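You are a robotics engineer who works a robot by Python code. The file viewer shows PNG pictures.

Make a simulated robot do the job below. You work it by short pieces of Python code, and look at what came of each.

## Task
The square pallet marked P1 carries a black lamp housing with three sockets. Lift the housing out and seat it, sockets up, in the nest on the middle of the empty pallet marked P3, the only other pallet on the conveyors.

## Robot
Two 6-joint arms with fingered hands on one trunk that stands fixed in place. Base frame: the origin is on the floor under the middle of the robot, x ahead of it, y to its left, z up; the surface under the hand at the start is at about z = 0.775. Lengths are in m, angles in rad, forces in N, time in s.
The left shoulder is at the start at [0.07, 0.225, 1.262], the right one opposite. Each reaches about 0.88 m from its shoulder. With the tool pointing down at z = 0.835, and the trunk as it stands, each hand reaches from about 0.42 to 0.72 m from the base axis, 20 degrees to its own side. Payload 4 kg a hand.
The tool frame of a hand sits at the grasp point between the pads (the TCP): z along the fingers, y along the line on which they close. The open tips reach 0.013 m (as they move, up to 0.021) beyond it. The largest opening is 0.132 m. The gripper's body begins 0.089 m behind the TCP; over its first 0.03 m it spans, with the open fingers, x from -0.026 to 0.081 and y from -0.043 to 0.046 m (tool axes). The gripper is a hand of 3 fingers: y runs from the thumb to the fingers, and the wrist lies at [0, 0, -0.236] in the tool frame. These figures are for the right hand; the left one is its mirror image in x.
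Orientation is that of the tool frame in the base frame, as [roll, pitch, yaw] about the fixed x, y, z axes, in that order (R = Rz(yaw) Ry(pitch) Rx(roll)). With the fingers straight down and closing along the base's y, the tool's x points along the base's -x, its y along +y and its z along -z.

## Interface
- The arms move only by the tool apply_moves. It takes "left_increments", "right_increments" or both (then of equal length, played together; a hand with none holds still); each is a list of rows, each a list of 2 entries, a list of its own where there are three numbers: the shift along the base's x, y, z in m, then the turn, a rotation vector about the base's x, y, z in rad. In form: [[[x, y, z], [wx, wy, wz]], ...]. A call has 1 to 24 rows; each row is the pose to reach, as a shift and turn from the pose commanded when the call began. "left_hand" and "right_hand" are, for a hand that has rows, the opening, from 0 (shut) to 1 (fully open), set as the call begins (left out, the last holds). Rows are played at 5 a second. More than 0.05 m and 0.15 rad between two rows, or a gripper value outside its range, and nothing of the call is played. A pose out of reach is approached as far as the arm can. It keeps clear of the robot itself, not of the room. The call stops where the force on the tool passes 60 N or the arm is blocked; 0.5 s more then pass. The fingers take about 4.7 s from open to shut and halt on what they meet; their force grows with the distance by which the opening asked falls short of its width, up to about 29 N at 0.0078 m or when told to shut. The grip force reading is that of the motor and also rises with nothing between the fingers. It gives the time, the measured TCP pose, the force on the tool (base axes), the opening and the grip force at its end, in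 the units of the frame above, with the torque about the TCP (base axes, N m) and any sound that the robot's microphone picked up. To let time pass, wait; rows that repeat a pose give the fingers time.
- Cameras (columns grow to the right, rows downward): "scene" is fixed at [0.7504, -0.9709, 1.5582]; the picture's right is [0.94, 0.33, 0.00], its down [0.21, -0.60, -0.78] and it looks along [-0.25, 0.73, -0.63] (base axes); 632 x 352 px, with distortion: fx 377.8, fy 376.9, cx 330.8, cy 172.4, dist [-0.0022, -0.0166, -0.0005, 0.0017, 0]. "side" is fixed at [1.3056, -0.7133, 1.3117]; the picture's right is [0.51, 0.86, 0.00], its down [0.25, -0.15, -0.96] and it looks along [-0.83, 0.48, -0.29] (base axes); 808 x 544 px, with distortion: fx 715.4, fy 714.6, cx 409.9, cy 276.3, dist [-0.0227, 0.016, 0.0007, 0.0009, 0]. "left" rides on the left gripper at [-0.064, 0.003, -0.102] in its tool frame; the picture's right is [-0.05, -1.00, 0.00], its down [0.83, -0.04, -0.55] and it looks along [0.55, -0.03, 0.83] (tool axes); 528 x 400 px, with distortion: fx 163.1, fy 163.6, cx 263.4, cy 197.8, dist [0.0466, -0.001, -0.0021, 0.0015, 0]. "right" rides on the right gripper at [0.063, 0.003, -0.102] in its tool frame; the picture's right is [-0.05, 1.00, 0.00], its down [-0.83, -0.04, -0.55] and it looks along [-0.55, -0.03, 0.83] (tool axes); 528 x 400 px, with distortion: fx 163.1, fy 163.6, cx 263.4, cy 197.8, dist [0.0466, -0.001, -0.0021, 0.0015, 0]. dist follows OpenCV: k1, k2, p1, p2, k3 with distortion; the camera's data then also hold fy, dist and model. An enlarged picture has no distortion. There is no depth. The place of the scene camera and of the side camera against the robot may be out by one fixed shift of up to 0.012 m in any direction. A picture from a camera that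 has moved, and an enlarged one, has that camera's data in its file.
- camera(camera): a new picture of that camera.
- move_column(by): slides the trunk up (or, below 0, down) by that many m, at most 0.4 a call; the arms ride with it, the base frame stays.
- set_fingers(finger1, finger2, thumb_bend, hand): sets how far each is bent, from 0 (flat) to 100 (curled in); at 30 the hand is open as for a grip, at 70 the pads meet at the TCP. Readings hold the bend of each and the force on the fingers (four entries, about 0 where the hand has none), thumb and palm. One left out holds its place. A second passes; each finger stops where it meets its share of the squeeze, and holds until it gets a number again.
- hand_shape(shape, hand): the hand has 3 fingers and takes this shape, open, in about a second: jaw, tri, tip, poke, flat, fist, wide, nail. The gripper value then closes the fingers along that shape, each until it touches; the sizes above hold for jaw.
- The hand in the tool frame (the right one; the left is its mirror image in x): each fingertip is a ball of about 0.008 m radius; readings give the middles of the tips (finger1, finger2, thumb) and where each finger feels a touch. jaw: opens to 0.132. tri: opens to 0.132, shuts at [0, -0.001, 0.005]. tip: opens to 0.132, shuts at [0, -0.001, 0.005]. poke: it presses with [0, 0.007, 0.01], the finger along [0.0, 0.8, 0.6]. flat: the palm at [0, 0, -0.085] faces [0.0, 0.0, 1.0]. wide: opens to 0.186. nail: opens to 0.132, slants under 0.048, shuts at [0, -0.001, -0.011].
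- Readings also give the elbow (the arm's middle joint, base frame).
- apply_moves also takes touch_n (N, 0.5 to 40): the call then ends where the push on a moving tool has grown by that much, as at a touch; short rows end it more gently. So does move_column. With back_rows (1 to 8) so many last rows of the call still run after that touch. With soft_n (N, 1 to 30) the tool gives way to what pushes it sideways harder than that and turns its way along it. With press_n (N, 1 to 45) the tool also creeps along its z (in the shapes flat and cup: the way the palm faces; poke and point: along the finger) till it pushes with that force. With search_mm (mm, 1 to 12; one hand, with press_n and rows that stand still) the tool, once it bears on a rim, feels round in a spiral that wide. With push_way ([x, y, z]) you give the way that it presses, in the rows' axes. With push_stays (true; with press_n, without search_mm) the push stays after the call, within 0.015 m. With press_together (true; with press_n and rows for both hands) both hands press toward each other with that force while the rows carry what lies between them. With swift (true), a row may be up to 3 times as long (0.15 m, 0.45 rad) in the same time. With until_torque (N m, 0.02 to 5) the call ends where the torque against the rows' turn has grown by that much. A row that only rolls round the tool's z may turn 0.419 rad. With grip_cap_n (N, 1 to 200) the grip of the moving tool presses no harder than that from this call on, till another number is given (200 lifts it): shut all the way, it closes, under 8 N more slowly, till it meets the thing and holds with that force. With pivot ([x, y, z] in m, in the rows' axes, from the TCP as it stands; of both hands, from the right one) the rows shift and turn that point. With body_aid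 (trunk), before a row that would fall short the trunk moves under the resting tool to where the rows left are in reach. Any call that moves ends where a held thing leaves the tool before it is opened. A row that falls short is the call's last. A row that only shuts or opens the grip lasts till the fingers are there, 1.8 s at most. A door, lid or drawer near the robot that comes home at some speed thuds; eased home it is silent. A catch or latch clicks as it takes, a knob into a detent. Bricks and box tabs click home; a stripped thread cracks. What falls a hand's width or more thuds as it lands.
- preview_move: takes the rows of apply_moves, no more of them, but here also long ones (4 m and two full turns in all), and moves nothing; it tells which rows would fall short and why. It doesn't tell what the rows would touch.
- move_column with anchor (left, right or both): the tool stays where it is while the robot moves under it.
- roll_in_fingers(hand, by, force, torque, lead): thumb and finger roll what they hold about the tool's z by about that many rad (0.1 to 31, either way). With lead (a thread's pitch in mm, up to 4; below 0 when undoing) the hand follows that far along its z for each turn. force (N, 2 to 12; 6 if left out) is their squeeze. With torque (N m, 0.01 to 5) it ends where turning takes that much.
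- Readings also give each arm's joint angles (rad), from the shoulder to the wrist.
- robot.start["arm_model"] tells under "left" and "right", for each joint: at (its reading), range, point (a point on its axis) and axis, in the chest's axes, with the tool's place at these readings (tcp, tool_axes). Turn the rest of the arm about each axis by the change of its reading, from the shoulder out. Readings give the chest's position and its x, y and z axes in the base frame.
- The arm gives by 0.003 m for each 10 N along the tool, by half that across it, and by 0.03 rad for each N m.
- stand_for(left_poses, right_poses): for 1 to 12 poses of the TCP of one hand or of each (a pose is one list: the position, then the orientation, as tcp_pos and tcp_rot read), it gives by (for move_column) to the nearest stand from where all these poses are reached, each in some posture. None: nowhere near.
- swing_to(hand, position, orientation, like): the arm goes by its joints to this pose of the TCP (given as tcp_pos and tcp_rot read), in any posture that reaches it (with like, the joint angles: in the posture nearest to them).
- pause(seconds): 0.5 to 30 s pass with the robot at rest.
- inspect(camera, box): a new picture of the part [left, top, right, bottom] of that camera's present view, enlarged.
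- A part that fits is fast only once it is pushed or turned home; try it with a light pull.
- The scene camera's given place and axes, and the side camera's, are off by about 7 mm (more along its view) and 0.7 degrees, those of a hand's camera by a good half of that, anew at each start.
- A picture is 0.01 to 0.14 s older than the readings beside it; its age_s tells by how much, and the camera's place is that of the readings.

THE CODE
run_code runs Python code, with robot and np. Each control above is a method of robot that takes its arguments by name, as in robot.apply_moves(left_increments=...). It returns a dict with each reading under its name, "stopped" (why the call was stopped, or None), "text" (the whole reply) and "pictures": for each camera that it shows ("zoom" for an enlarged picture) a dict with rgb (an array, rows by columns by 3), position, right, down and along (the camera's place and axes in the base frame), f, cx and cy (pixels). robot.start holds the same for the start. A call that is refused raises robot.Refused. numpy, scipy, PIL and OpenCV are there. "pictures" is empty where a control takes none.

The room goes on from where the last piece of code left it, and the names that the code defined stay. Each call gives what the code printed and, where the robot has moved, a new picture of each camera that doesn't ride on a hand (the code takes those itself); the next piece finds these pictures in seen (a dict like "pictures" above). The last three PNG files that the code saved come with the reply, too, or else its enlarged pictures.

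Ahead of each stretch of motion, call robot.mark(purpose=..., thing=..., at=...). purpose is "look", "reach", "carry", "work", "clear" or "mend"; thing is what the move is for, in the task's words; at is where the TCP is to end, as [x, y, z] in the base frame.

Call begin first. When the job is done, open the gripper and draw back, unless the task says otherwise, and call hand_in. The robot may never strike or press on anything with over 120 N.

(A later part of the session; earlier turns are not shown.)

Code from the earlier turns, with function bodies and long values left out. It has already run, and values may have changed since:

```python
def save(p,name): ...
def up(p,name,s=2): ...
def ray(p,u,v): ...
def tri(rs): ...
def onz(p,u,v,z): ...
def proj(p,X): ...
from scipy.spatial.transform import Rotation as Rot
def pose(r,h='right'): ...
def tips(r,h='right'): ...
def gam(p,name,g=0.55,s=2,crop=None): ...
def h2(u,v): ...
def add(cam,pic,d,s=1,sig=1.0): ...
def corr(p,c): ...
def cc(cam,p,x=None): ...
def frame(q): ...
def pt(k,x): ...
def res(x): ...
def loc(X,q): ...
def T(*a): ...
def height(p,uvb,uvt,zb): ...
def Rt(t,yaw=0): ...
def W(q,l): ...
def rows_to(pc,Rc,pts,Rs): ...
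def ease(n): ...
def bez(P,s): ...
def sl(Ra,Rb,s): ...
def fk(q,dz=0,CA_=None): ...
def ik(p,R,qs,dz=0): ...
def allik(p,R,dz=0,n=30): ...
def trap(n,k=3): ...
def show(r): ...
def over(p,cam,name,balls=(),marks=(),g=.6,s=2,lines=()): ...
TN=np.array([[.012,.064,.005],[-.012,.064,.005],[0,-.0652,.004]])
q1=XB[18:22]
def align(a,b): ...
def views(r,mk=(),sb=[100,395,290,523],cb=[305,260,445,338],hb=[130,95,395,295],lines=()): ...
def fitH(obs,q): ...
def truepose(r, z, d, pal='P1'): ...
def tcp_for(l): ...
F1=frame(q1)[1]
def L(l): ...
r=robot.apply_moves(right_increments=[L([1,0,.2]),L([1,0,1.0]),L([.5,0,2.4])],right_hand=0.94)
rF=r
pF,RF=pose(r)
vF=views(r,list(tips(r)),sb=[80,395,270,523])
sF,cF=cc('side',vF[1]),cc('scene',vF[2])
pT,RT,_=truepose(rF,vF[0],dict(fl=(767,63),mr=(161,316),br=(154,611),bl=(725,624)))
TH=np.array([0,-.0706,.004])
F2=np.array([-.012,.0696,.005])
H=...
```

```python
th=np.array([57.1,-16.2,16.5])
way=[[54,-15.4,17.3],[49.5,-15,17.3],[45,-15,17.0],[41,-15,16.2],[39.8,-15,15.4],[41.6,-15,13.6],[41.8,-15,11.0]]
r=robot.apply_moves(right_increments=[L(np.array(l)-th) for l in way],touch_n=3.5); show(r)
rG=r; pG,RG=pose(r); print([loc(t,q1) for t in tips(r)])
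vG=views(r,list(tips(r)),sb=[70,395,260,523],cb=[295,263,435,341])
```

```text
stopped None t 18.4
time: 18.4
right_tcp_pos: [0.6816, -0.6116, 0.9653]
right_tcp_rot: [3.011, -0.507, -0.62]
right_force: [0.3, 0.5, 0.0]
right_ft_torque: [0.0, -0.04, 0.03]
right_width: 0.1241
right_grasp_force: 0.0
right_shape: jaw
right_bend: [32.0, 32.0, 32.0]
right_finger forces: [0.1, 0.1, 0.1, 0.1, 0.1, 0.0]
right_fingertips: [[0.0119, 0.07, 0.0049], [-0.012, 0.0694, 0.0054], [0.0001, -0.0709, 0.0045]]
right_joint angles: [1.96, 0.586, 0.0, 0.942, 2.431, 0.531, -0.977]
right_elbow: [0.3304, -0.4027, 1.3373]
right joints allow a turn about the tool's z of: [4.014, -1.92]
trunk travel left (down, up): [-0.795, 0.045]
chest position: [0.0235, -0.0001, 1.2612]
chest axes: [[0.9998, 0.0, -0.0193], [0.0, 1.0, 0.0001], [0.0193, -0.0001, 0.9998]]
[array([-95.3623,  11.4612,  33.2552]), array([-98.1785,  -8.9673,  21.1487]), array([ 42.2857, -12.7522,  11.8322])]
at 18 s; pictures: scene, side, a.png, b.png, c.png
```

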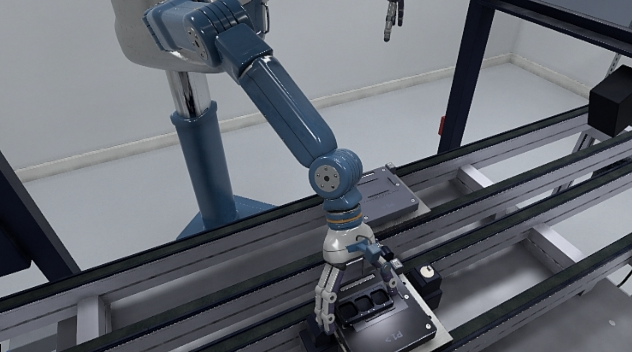

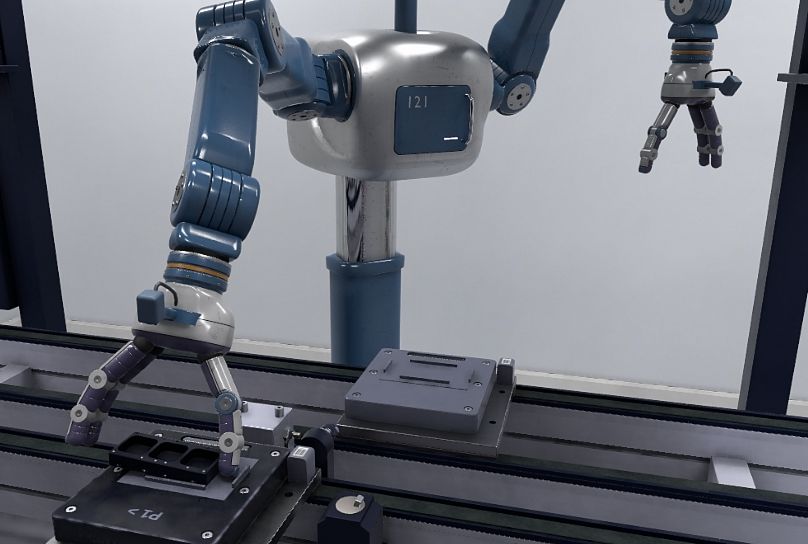

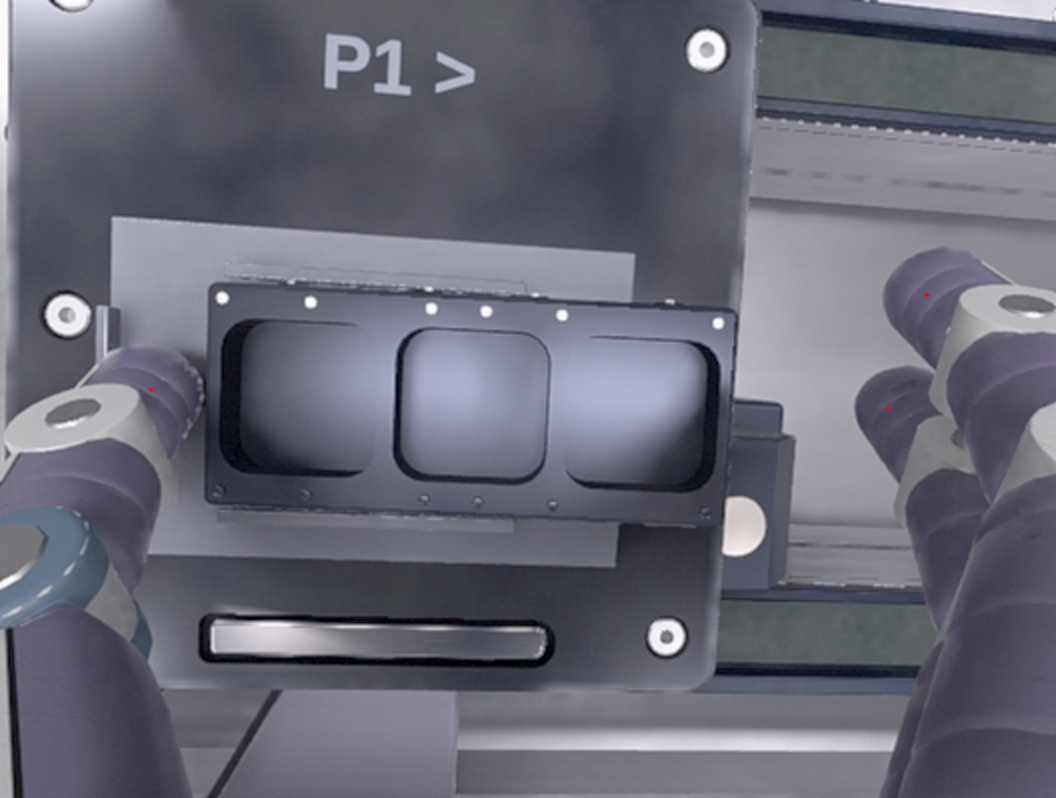

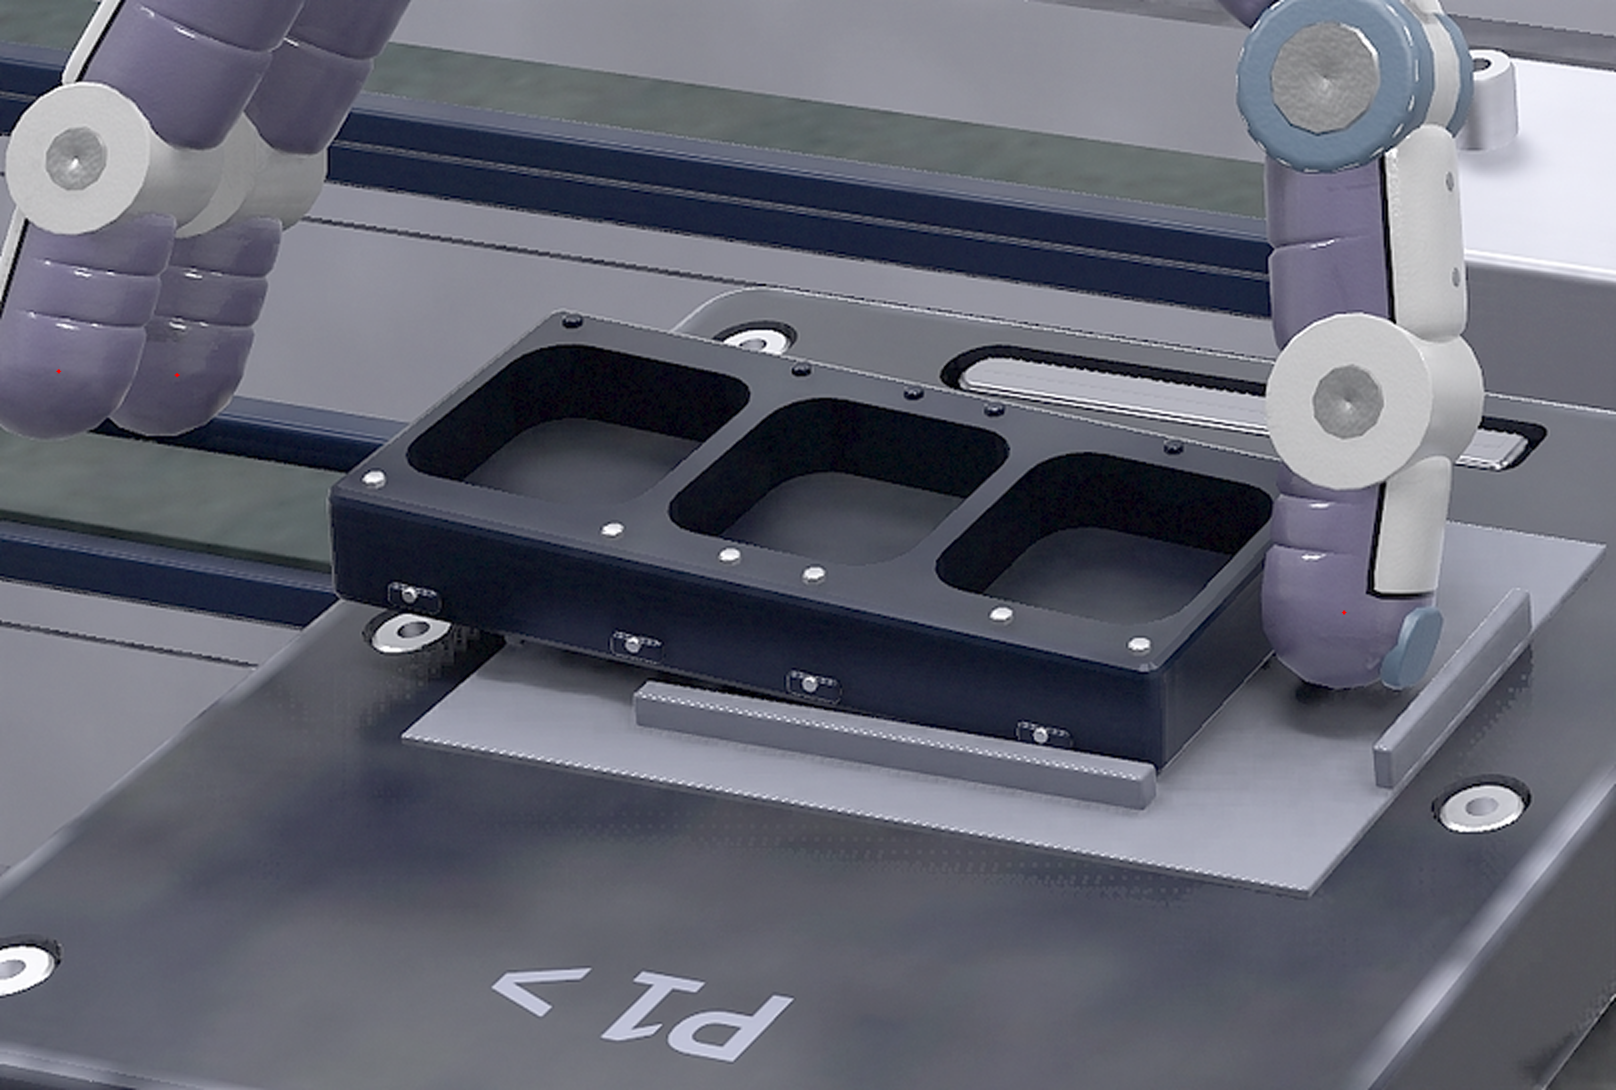

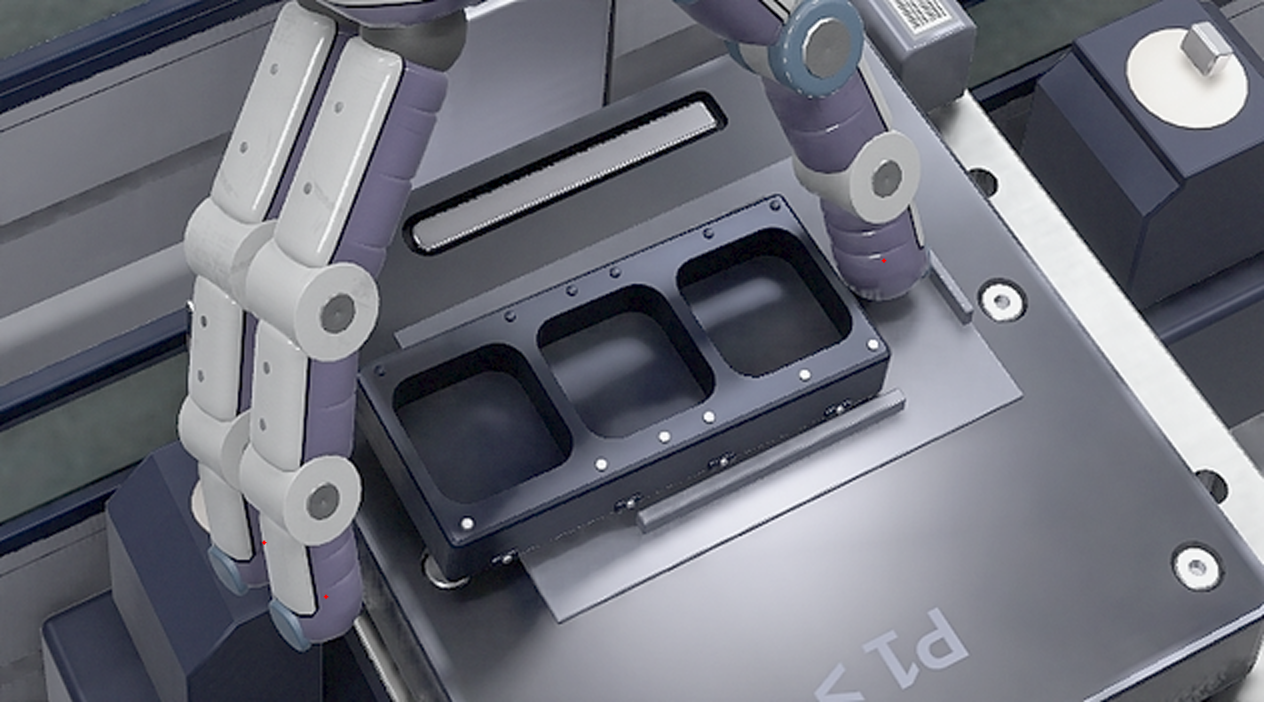

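```python
sG,cG=cc('side',vG[1]),cc('scene',vG[2])
print('thumb',loc(T((sG,(1343,607)),(cG,(882,257)))[0],q1))
pT,RT,hG=truepose(rG,vG[0],dict(fl=(707,50),mr=(67,314),bl=(667,636)))
print(loc(RT@TH+pT,q1),loc(RT@F2+pT,q1),loc(RT@[-.012,.044,.005]+pT,q1))
print('thumb',loc(T((sG,(1343,607)),(hG,(152,393)))[0],q1),'f2',loc(T((sG,(174,365)),(hG,(901,410)))[0],q1))
H=fitH([(sG,dict(fl=(373,478),fr=(1140,644),bl=(572,320))),(cG,dict(fl=(467,523),fr=(873,344),bl=(379,370),br=(775,205)))],q1)
for l in ([49.15,0,0],[-49.15,0,0],[57.85,0,-3.3],[-57.15,0,-4],[49.15,0,-13.5]): print(l,H(l))
```

```text
thumb [ 42.1462 -13.1532  12.2583]
pose corr [-0.0004  0.0007 -0.0001 -0.003  -0.0001  0.0016] 1.5444050738090467
[ 42.1778 -13.8782  11.9543] [-98.1526  -9.7673  21.5205] [-72.8537 -12.3144  18.5483]
thumb [ 41.8042 -14.0145  11.7229] f2 [-99.6414  -9.8445  21.7763]
housing pins centre [-17.454  -13.3238  18.6209] rot deg [ 0.1532  3.6245 -0.4131] rms 0.19735302955248607
[49.15, 0, 0] [ 30.9927 -13.8174  14.6994]
[-49.15, 0, 0] [-67.1081 -13.1174  20.9146]
[57.85, 0, -3.3] [ 39.4665 -13.8698  10.856 ]
[-57.15, 0, -4] [-75.3447 -13.0488  17.4284]
[49.15, 0, -13.5] [ 30.1394 -13.7782   1.2265]
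at 18 s; pictures: none, as the robot has not moved
```

```python
r=robot.apply_moves(right_increments=[L([-1.6,0,-1.0])])
print(r['stopped'],r['right_force'],r['right_finger forces'])
r=robot.set_fingers(hand='right',finger2=54); show(r)
rH=r; pH,RH=pose(r); print([loc(t,q1) for t in tips(r)])
vH=views(r,list(tips(r)),sb=[70,395,260,523],cb=[295,263,435,341])
```

```text
None [0.1, 0.8, -0.5] [0.0, 0.1, 0.0, 0.1, 0.1, 0.0]
stopped None t 20.3
time: 20.3
right_tcp_pos: [0.6789, -0.6125, 0.9646]
right_tcp_rot: [3.011, -0.507, -0.62]
right_force: [0.0, 0.7, 0.0]
right_mean force: [0.05, 0.17, 0.3]
right_ft_torque: [-0.03, 0.0, -0.04]
right_width: 0.1268
right_grasp_force: 0.1
right_shape: fingers
right_bend: [32.0, 46.0, 33.0]
right_finger forces: [0.1, 0.0, 0.0, 0.0, 0.2, 0.0]
right_fingertips: [[0.0119, 0.07, 0.0049], [-0.012, 0.0459, 0.0094], [-0.0006, -0.0711, 0.0044]]
right_joint angles: [1.962, 0.592, 0.0, 0.946, 2.428, 0.529, -0.977]
right_elbow: [0.33, -0.4042, 1.3376]
trunk travel left (down, up): [-0.795, 0.045]
chest position: [0.0233, 0.0, 1.2612]
chest axes: [[0.9998, 0.0, -0.0192], [0.0, 1.0, 0.0], [0.0192, 0.0, 0.9998]]
[array([-97.9044,  10.1815,  32.5552]), array([-77.6898, -10.5699,  14.3064]), array([ 39.8472, -14.705 ,  10.8562])]
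at 20 s; pictures: scene, side, a.png, b.png, c.png
```

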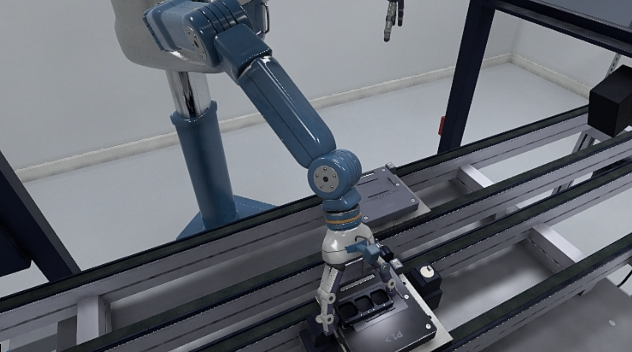

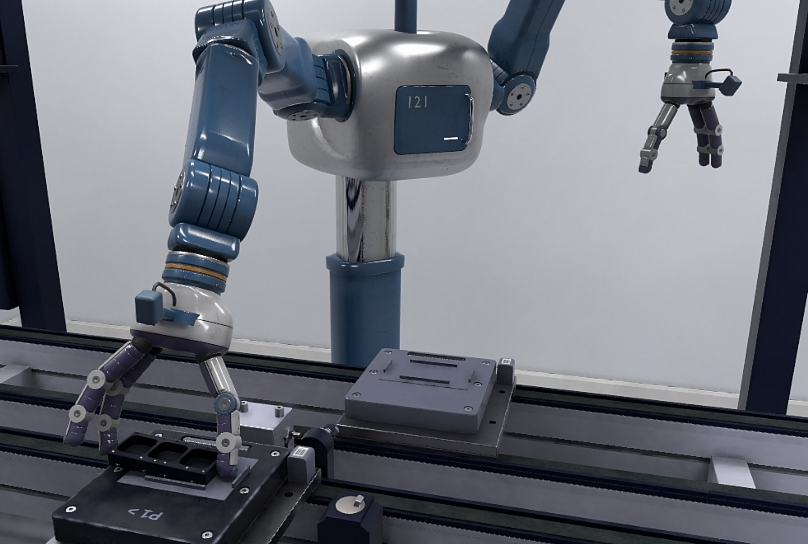

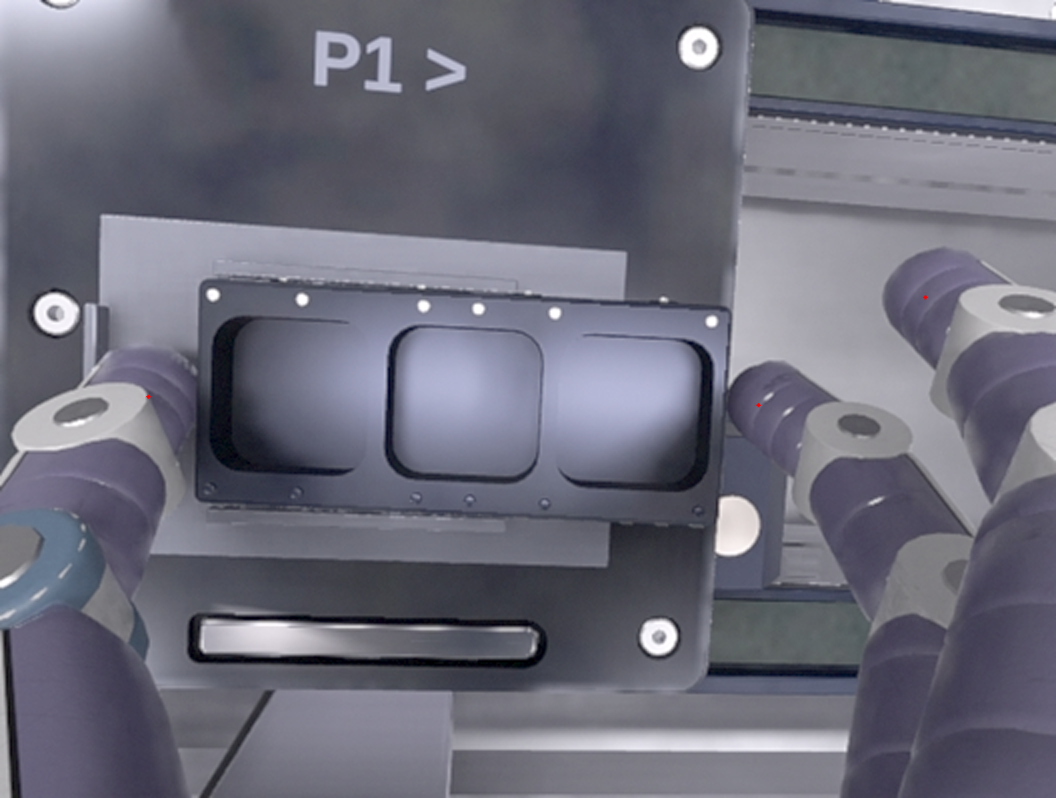

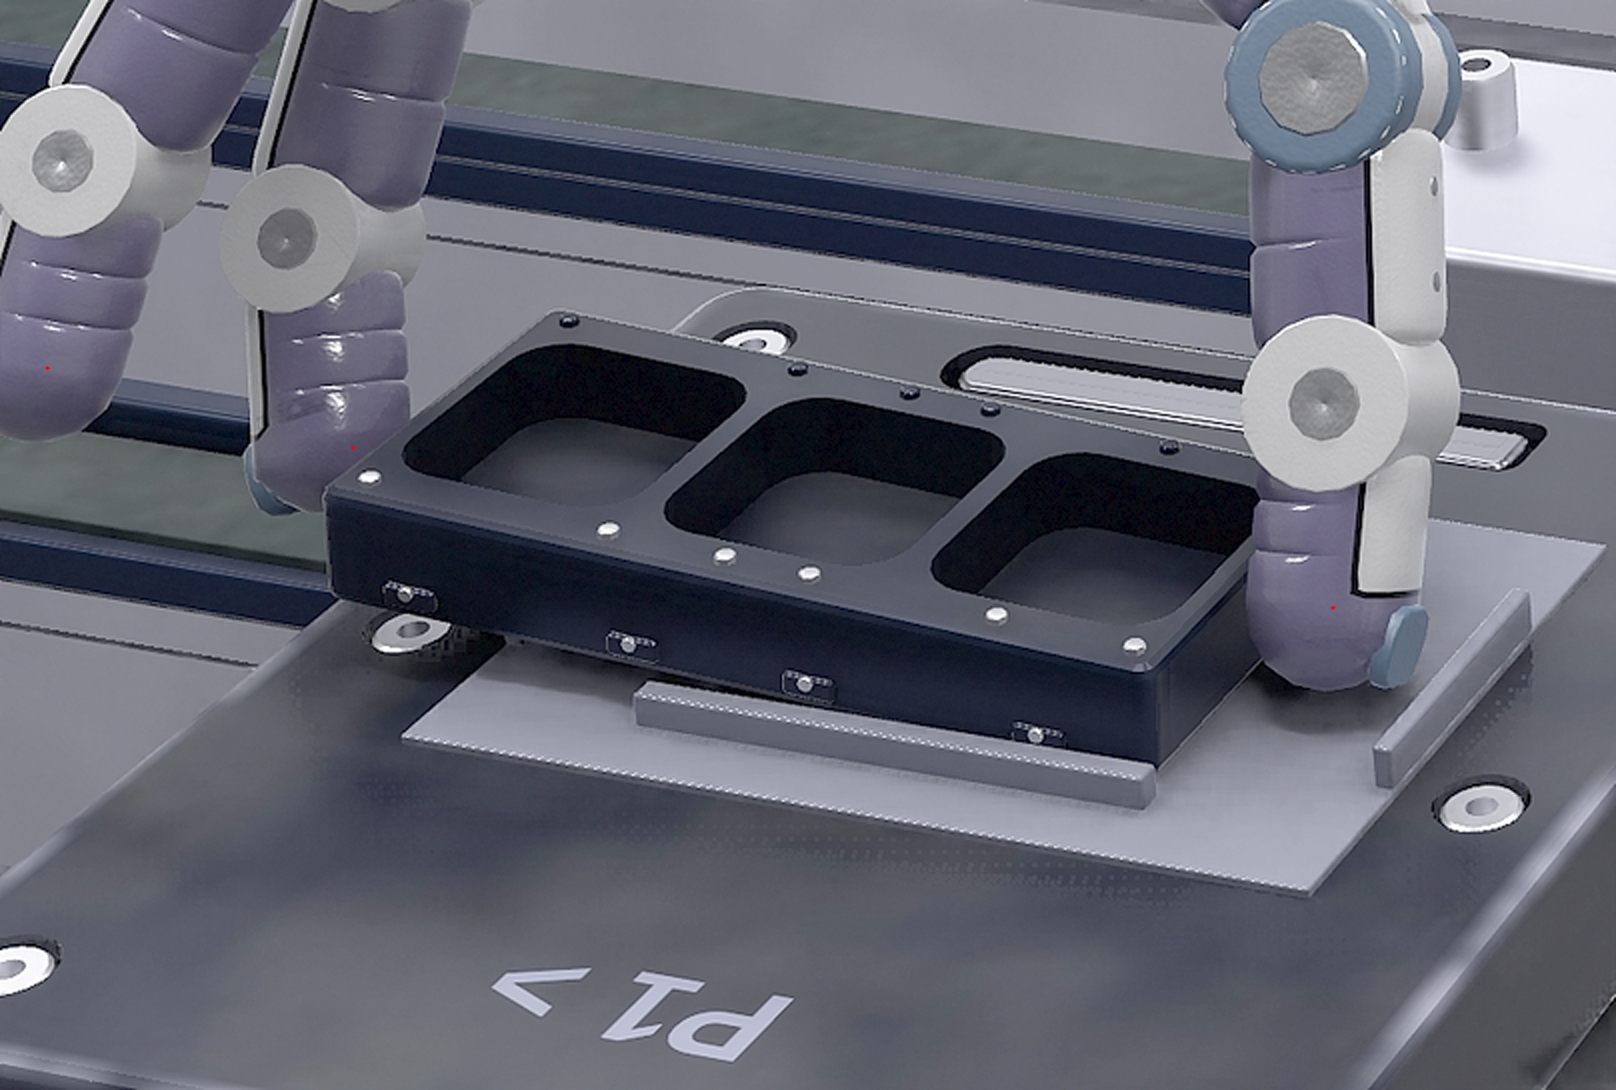

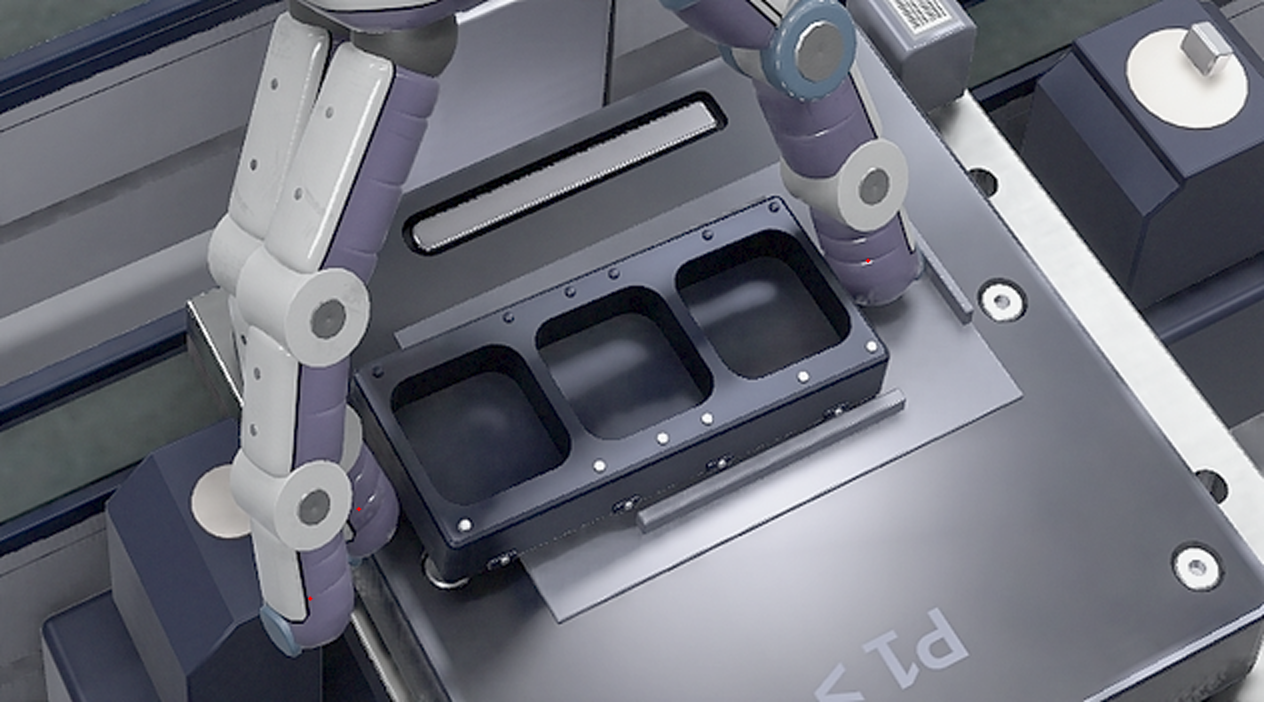

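```python
r=robot.camera(camera='right'); print(r['text'])
pT,RT,hH=truepose(rH,vH[0],dict(fl=(698,47),mr=(56,313),bl=(659,636)))
sH,cH=cc('side',vH[1]),cc('scene',vH[2])
print([loc(t,q1) for t in np.array(rH['right_fingertips'])@RT.T+pT])
print('thumb',loc(T((sH,(1329,609)),(cH,(872,263)))[0],q1),'f2',loc(T((sH,(338,440)),(hH,(768,401)),(cH,(358,516)))[0],q1))
vH=views(r,(),sb=[70,395,260,523],cb=[295,263,435,341])
```

```text
taken
pose corr [ 0.0005  0.0008  0.0004 -0.0006 -0.0031  0.0018] 1.900062831349827
[array([-96.9249,  10.0983,  32.8508]), array([-76.7165, -10.6416,  14.5821]), array([ 40.8186, -14.982 ,  11.3242])]
thumb [ 40.1045 -13.5152  11.3253] f2 [-78.5454  -9.4172  15.2732]
at 20 s; pictures: a.png, b.png, c.png
```

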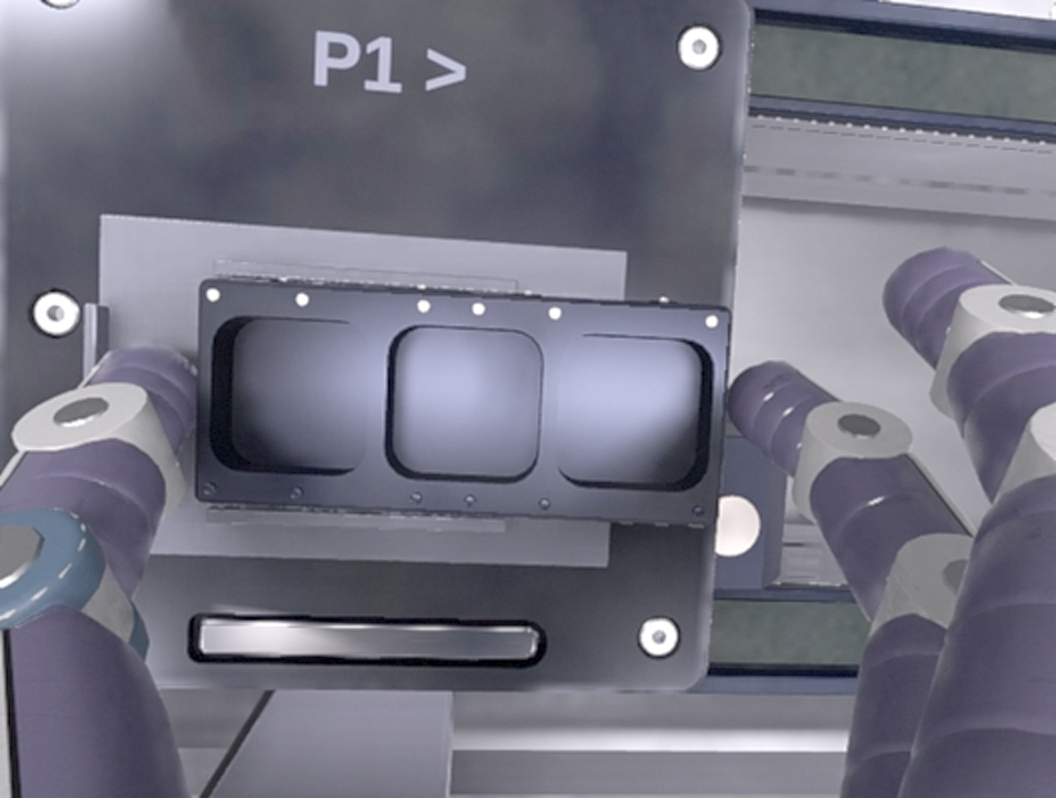

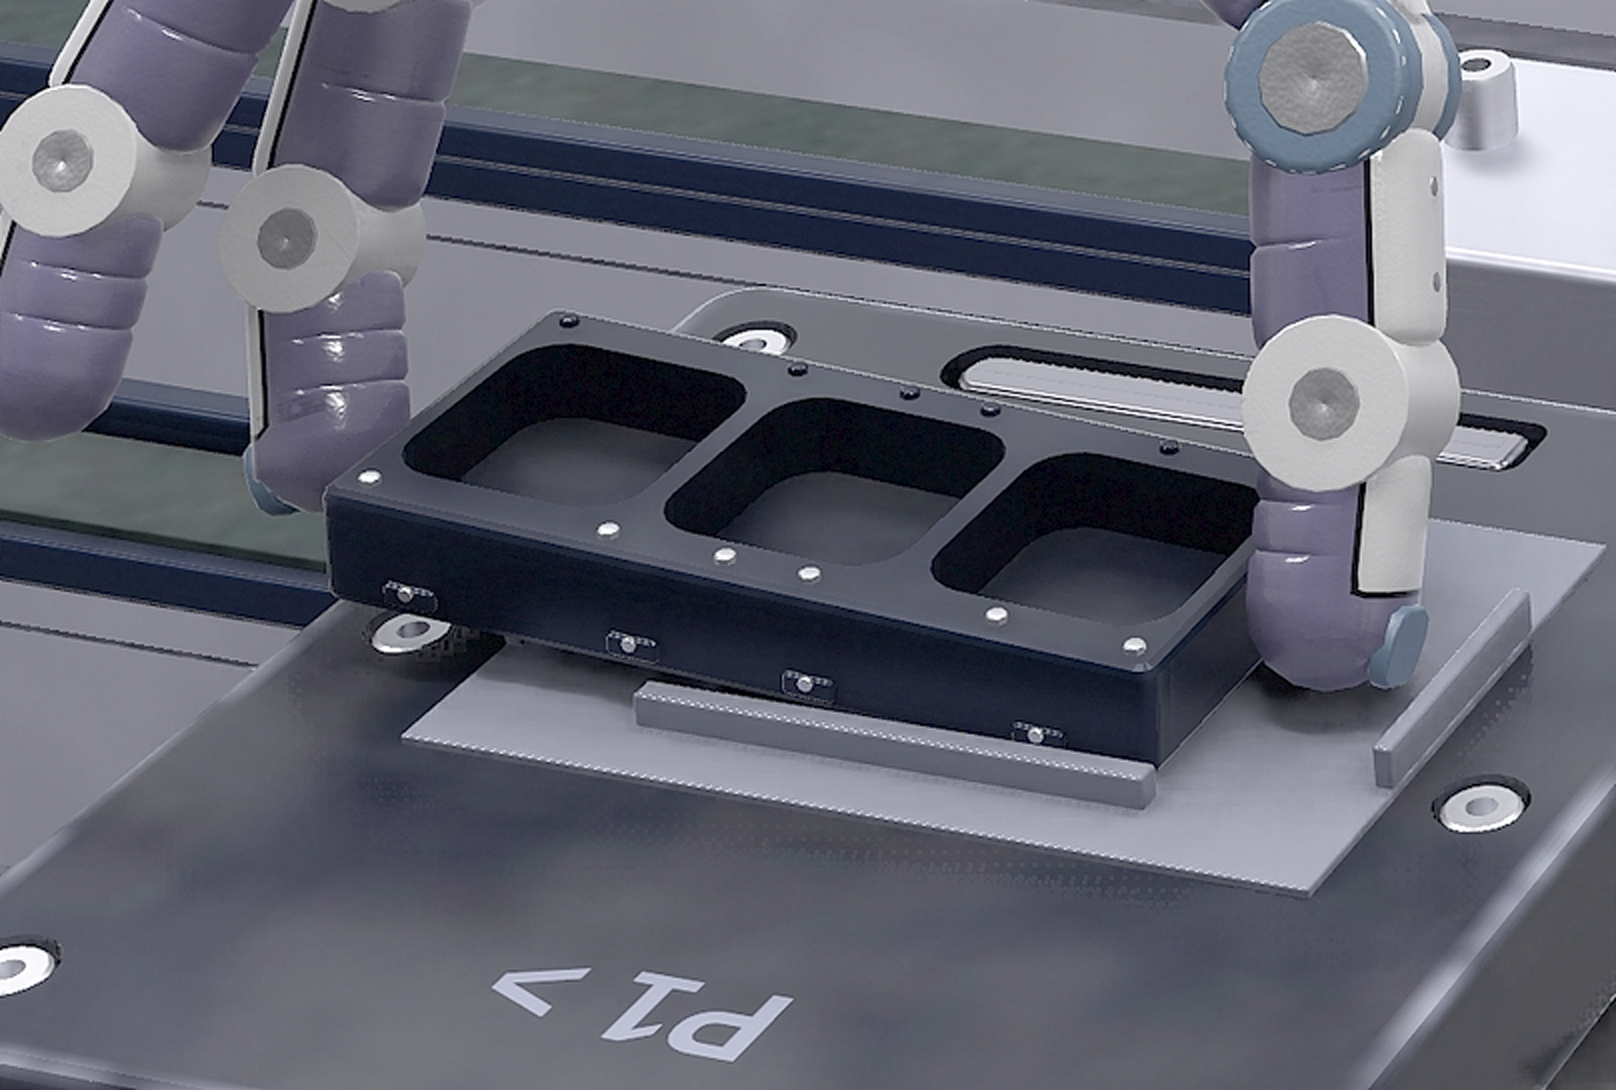

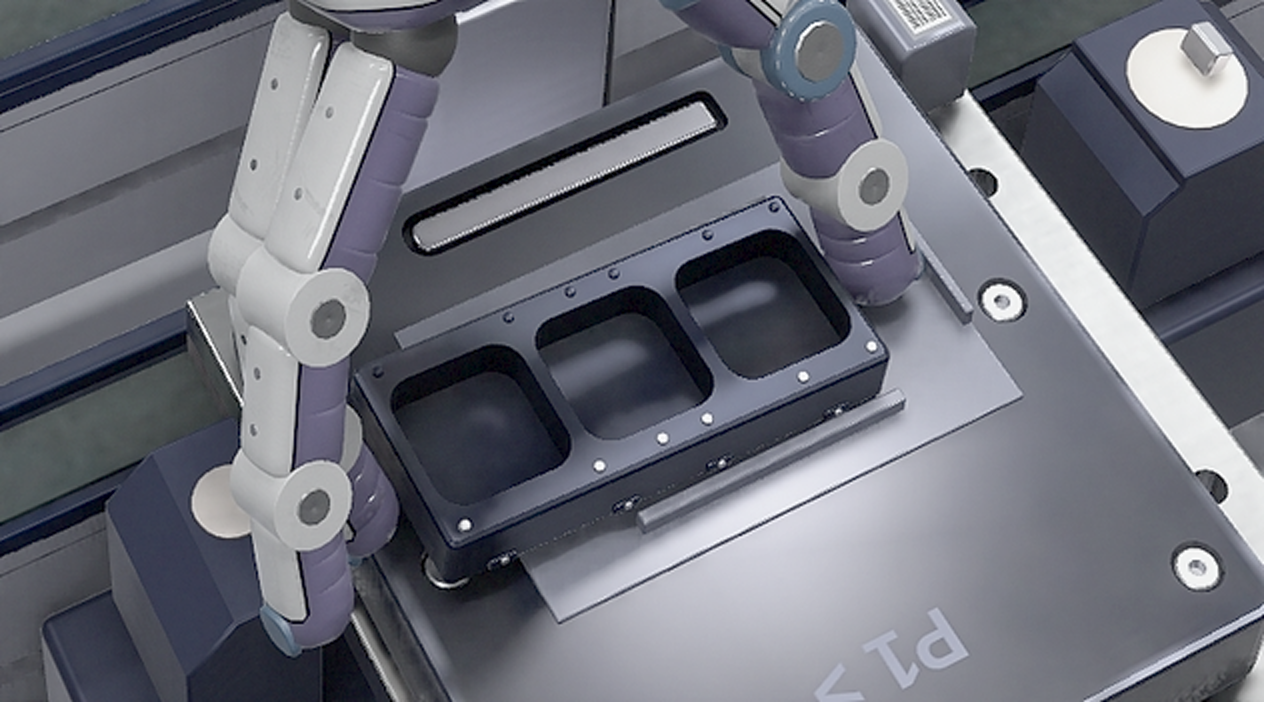

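```python
tW=W(q1,[40.3,-14,11.3])
Q=align(W(q1,[-78,-10,15.0])-tW,W(q1,[-78,-12.7,17.8])-tW)
d=tW+Q@(pT-tW)-pT
r=robot.apply_moves(right_increments=[[[float(x) for x in d],[float(x) for x in Rot.from_matrix(Q).as_rotvec()]]]); show(r)
print([loc(t,q1) for t in tips(r)])
```

```text
stopped None t 21.0
time: 21.0
right_tcp_pos: [0.6773, -0.6128, 0.9668]
right_tcp_rot: [2.986, -0.507, -0.623]
right_force: [-0.7, -0.4, -0.4]
right_ft_torque: [0.03, 0.0, 0.0]
right_width: 0.1281
right_grasp_force: 1.8
right_shape: fingers
right_bend: [32.0, 49.0, 34.0]
right_finger forces: [0.0, 1.6, 0.1, 0.0, 1.5, 0.1]
right_fingertips: [[0.0119, 0.07, 0.0049], [-0.0117, 0.0414, 0.0078], [0.0002, -0.0719, 0.0037]]
right_touch: [-, [-0.0106, 0.035, 0.0071], [-0.0024, -0.0639, 0.0012]]
right_joint angles: [1.962, 0.578, 0.0, 0.949, 2.379, 0.548, -0.916]
right_elbow: [0.3325, -0.4005, 1.3374]
right joints allow a turn about the tool's z of: [4.014, -1.92]
trunk travel left (down, up): [-0.795, 0.045]
chest position: [0.0234, 0.0001, 1.2612]
chest axes: [[0.9998, 0.0, -0.0192], [0.0, 1.0, -0.0001], [0.0192, 0.0001, 0.9998]]
[array([-99.3122,   8.1961,  36.2846]), array([-74.578 , -13.0958,  18.4464]), array([ 39.2535, -14.249 ,  12.4165])]
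at 21 s; pictures: scene, side
```

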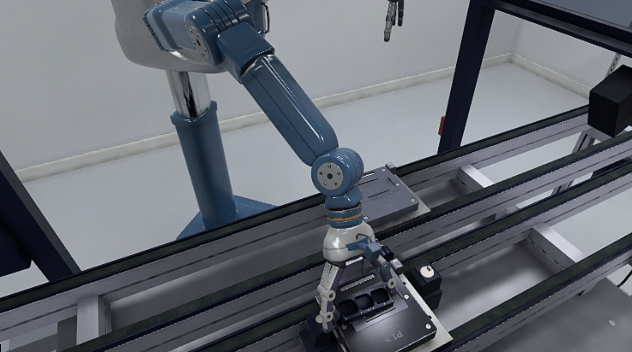

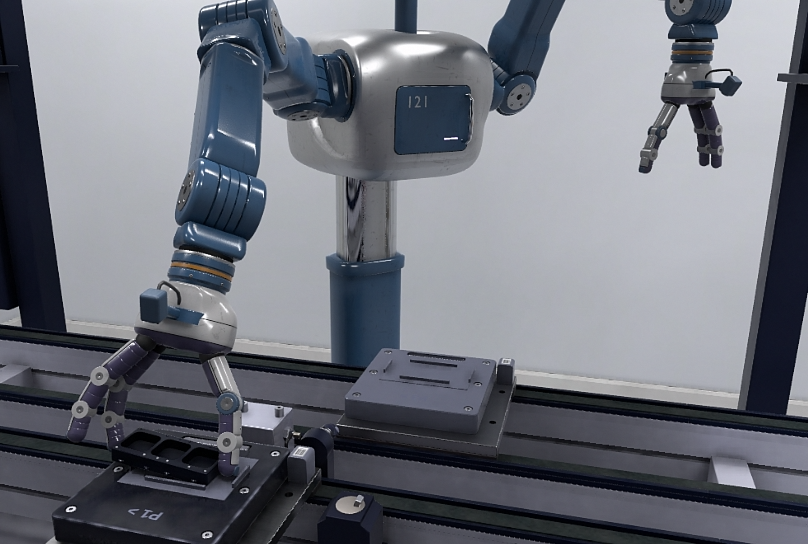

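```python
rH=r
vH=views(r,list(tips(r)),sb=[70,395,260,523],cb=[295,263,435,341])
```

```text
at 21 s; pictures: a.png, b.png, c.png
```

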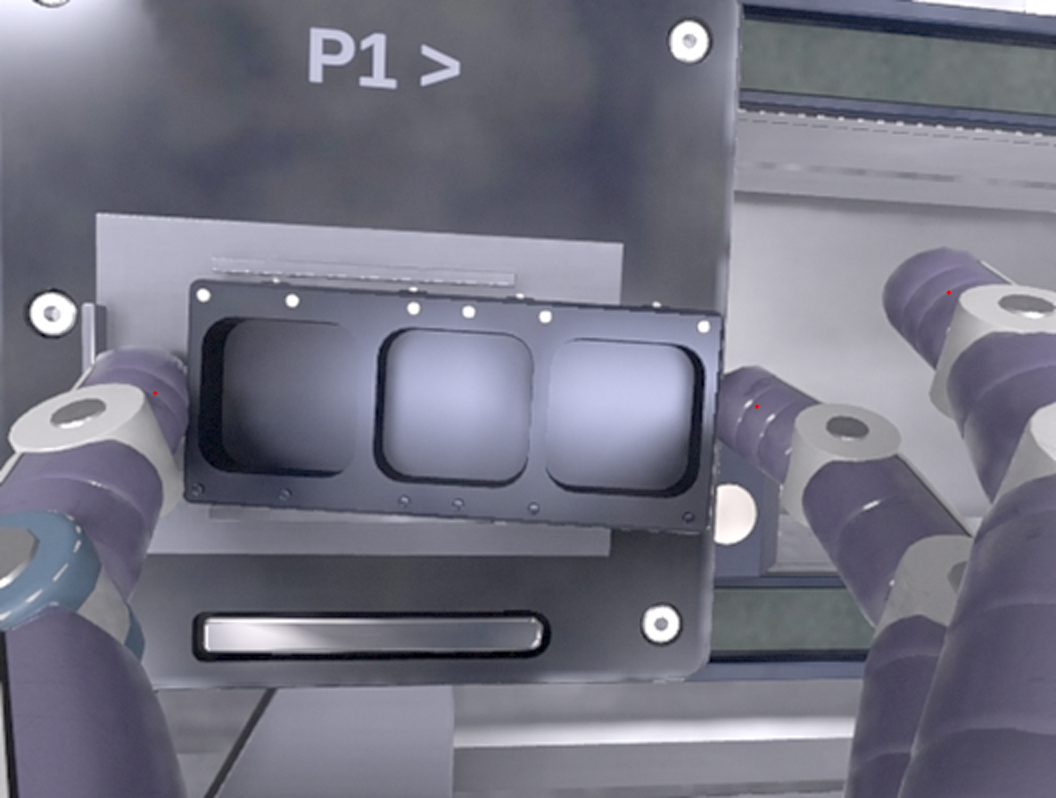

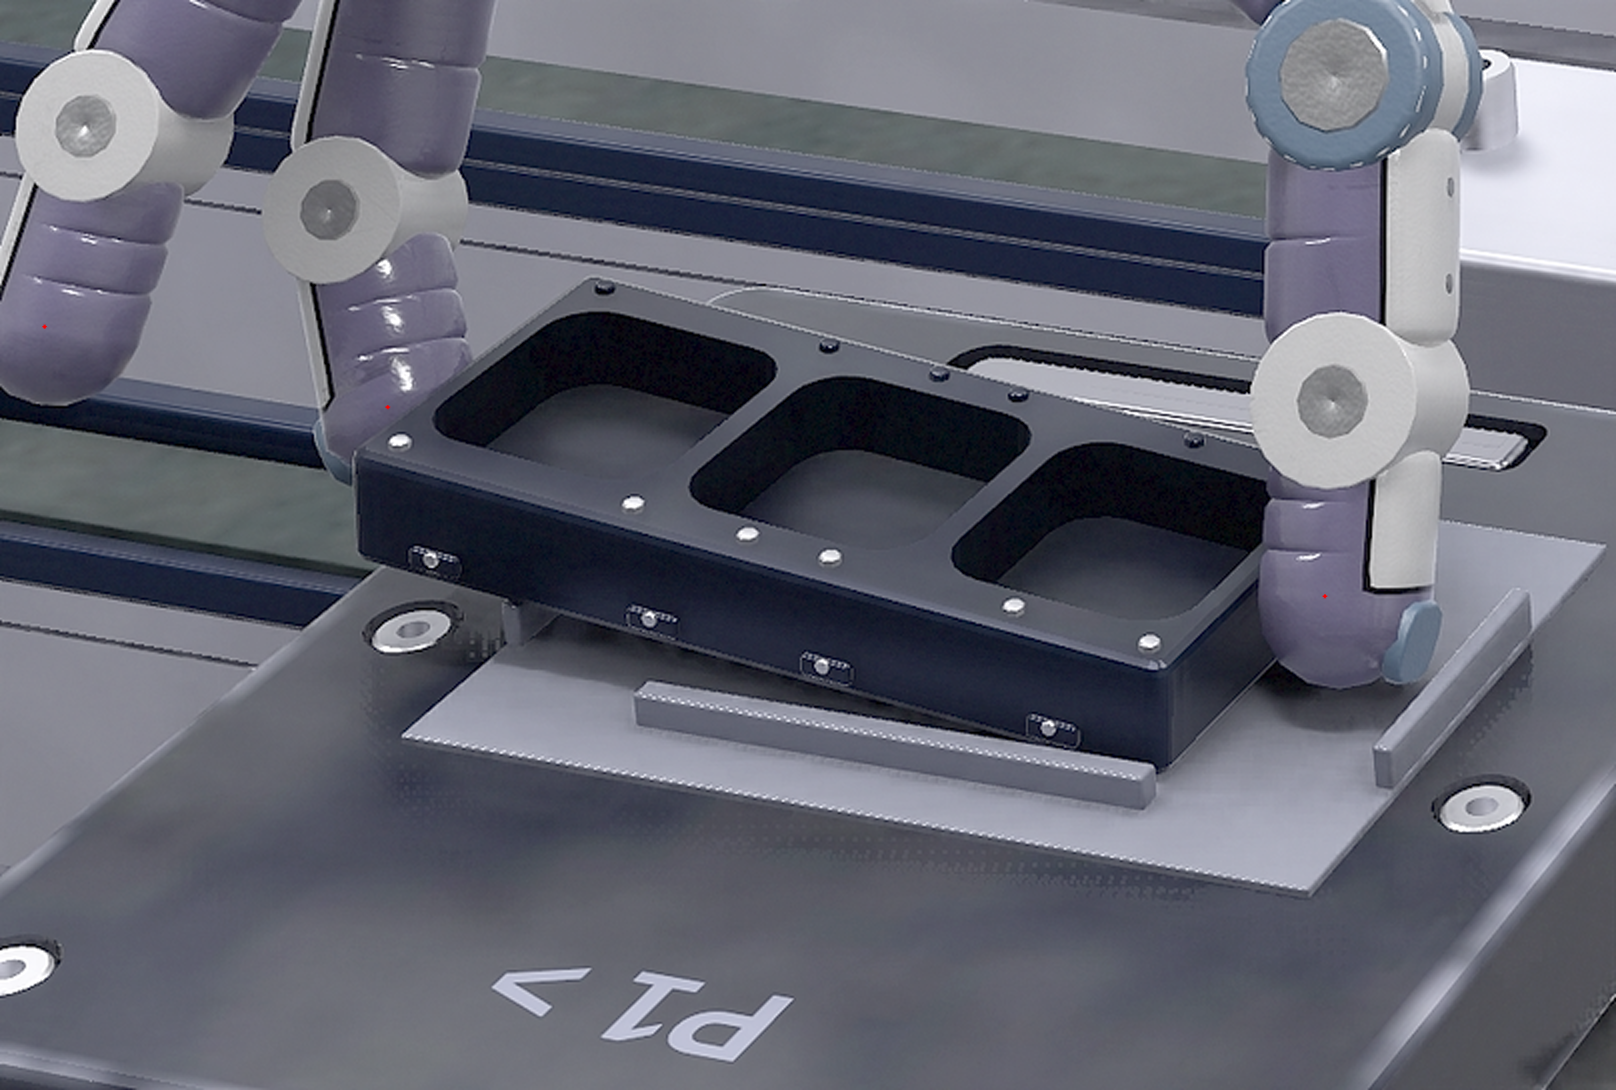

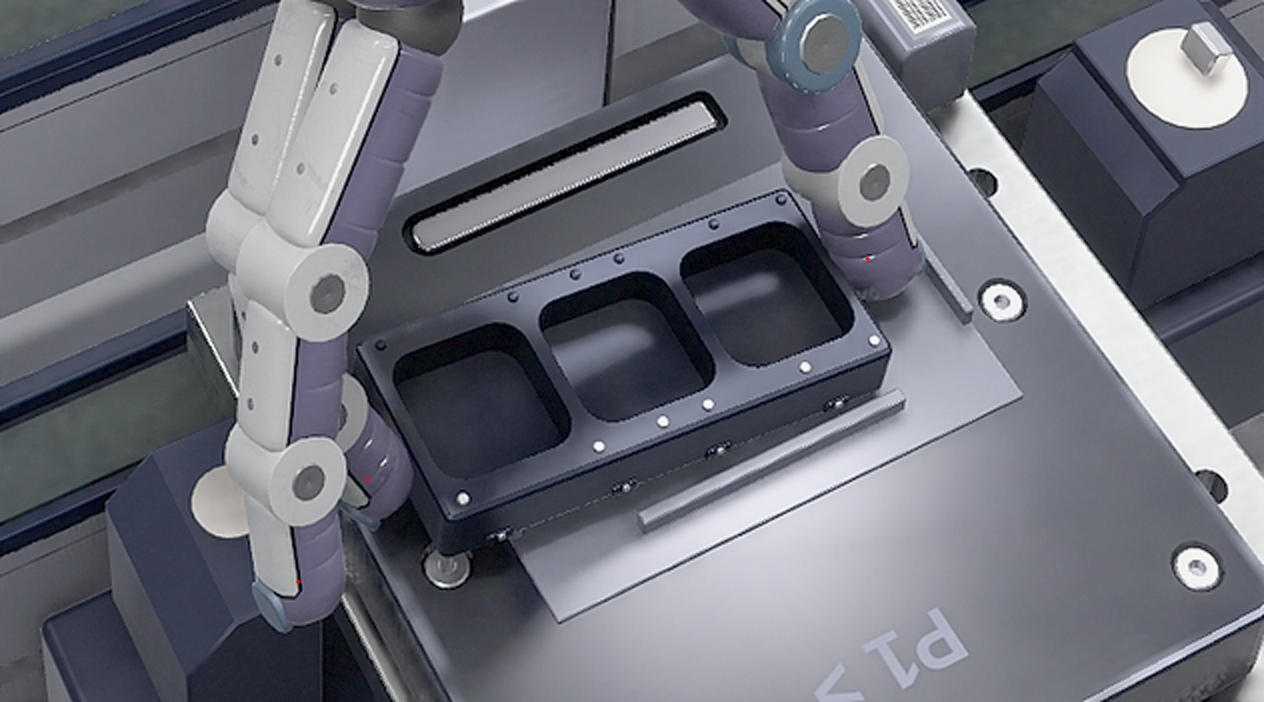

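```python
r=robot.set_fingers(hand='right',finger2=54,thumb_bend=38); show(r)
rH=r; print([loc(t,q1) for t in tips(r)])
vH=views(r,list(tips(r)),sb=[70,395,260,523],cb=[295,263,435,341])
```

```text
stopped None t 22.0
time: 22.0
right_tcp_pos: [0.6793, -0.6129, 0.9654]
right_tcp_rot: [2.986, -0.507, -0.623]
right_force: [-0.2, -0.9, 0.0]
right_mean force: [0.22, -0.1, -0.06]
right_ft_torque: [0.01, -0.02, -0.01]
right_width: 0.1251
right_grasp_force: 6.7
right_shape: fingers
right_bend: [32.0, 50.0, 38.0]
right_finger forces: [0.0, 7.0, 0.0, 0.0, 7.1, 0.0]
right_fingertips: [[0.0119, 0.07, 0.0049], [-0.0117, 0.0414, 0.0078], [-0.0001, -0.0699, 0.002]]
right_touch: [-, [-0.0104, 0.036, 0.0076], [-0.0002, -0.0625, 0.0004]]
right_joint angles: [1.962, 0.578, 0.0, 0.948, 2.379, 0.548, -0.918]
right_elbow: [0.3325, -0.4005, 1.3374]
trunk travel left (down, up): [-0.795, 0.045]
chest position: [0.0234, -0.0001, 1.2612]
chest axes: [[0.9998, 0.0, -0.0193], [0.0, 1.0, 0.0001], [0.0193, -0.0001, 0.9998]]
[array([-97.9728,   9.6847,  34.8846]), array([-73.2386, -11.6073,  17.0464]), array([ 38.7071, -13.7008,  12.61  ])]
at 22 s; pictures: scene, side, a.png, b.png, c.png
```

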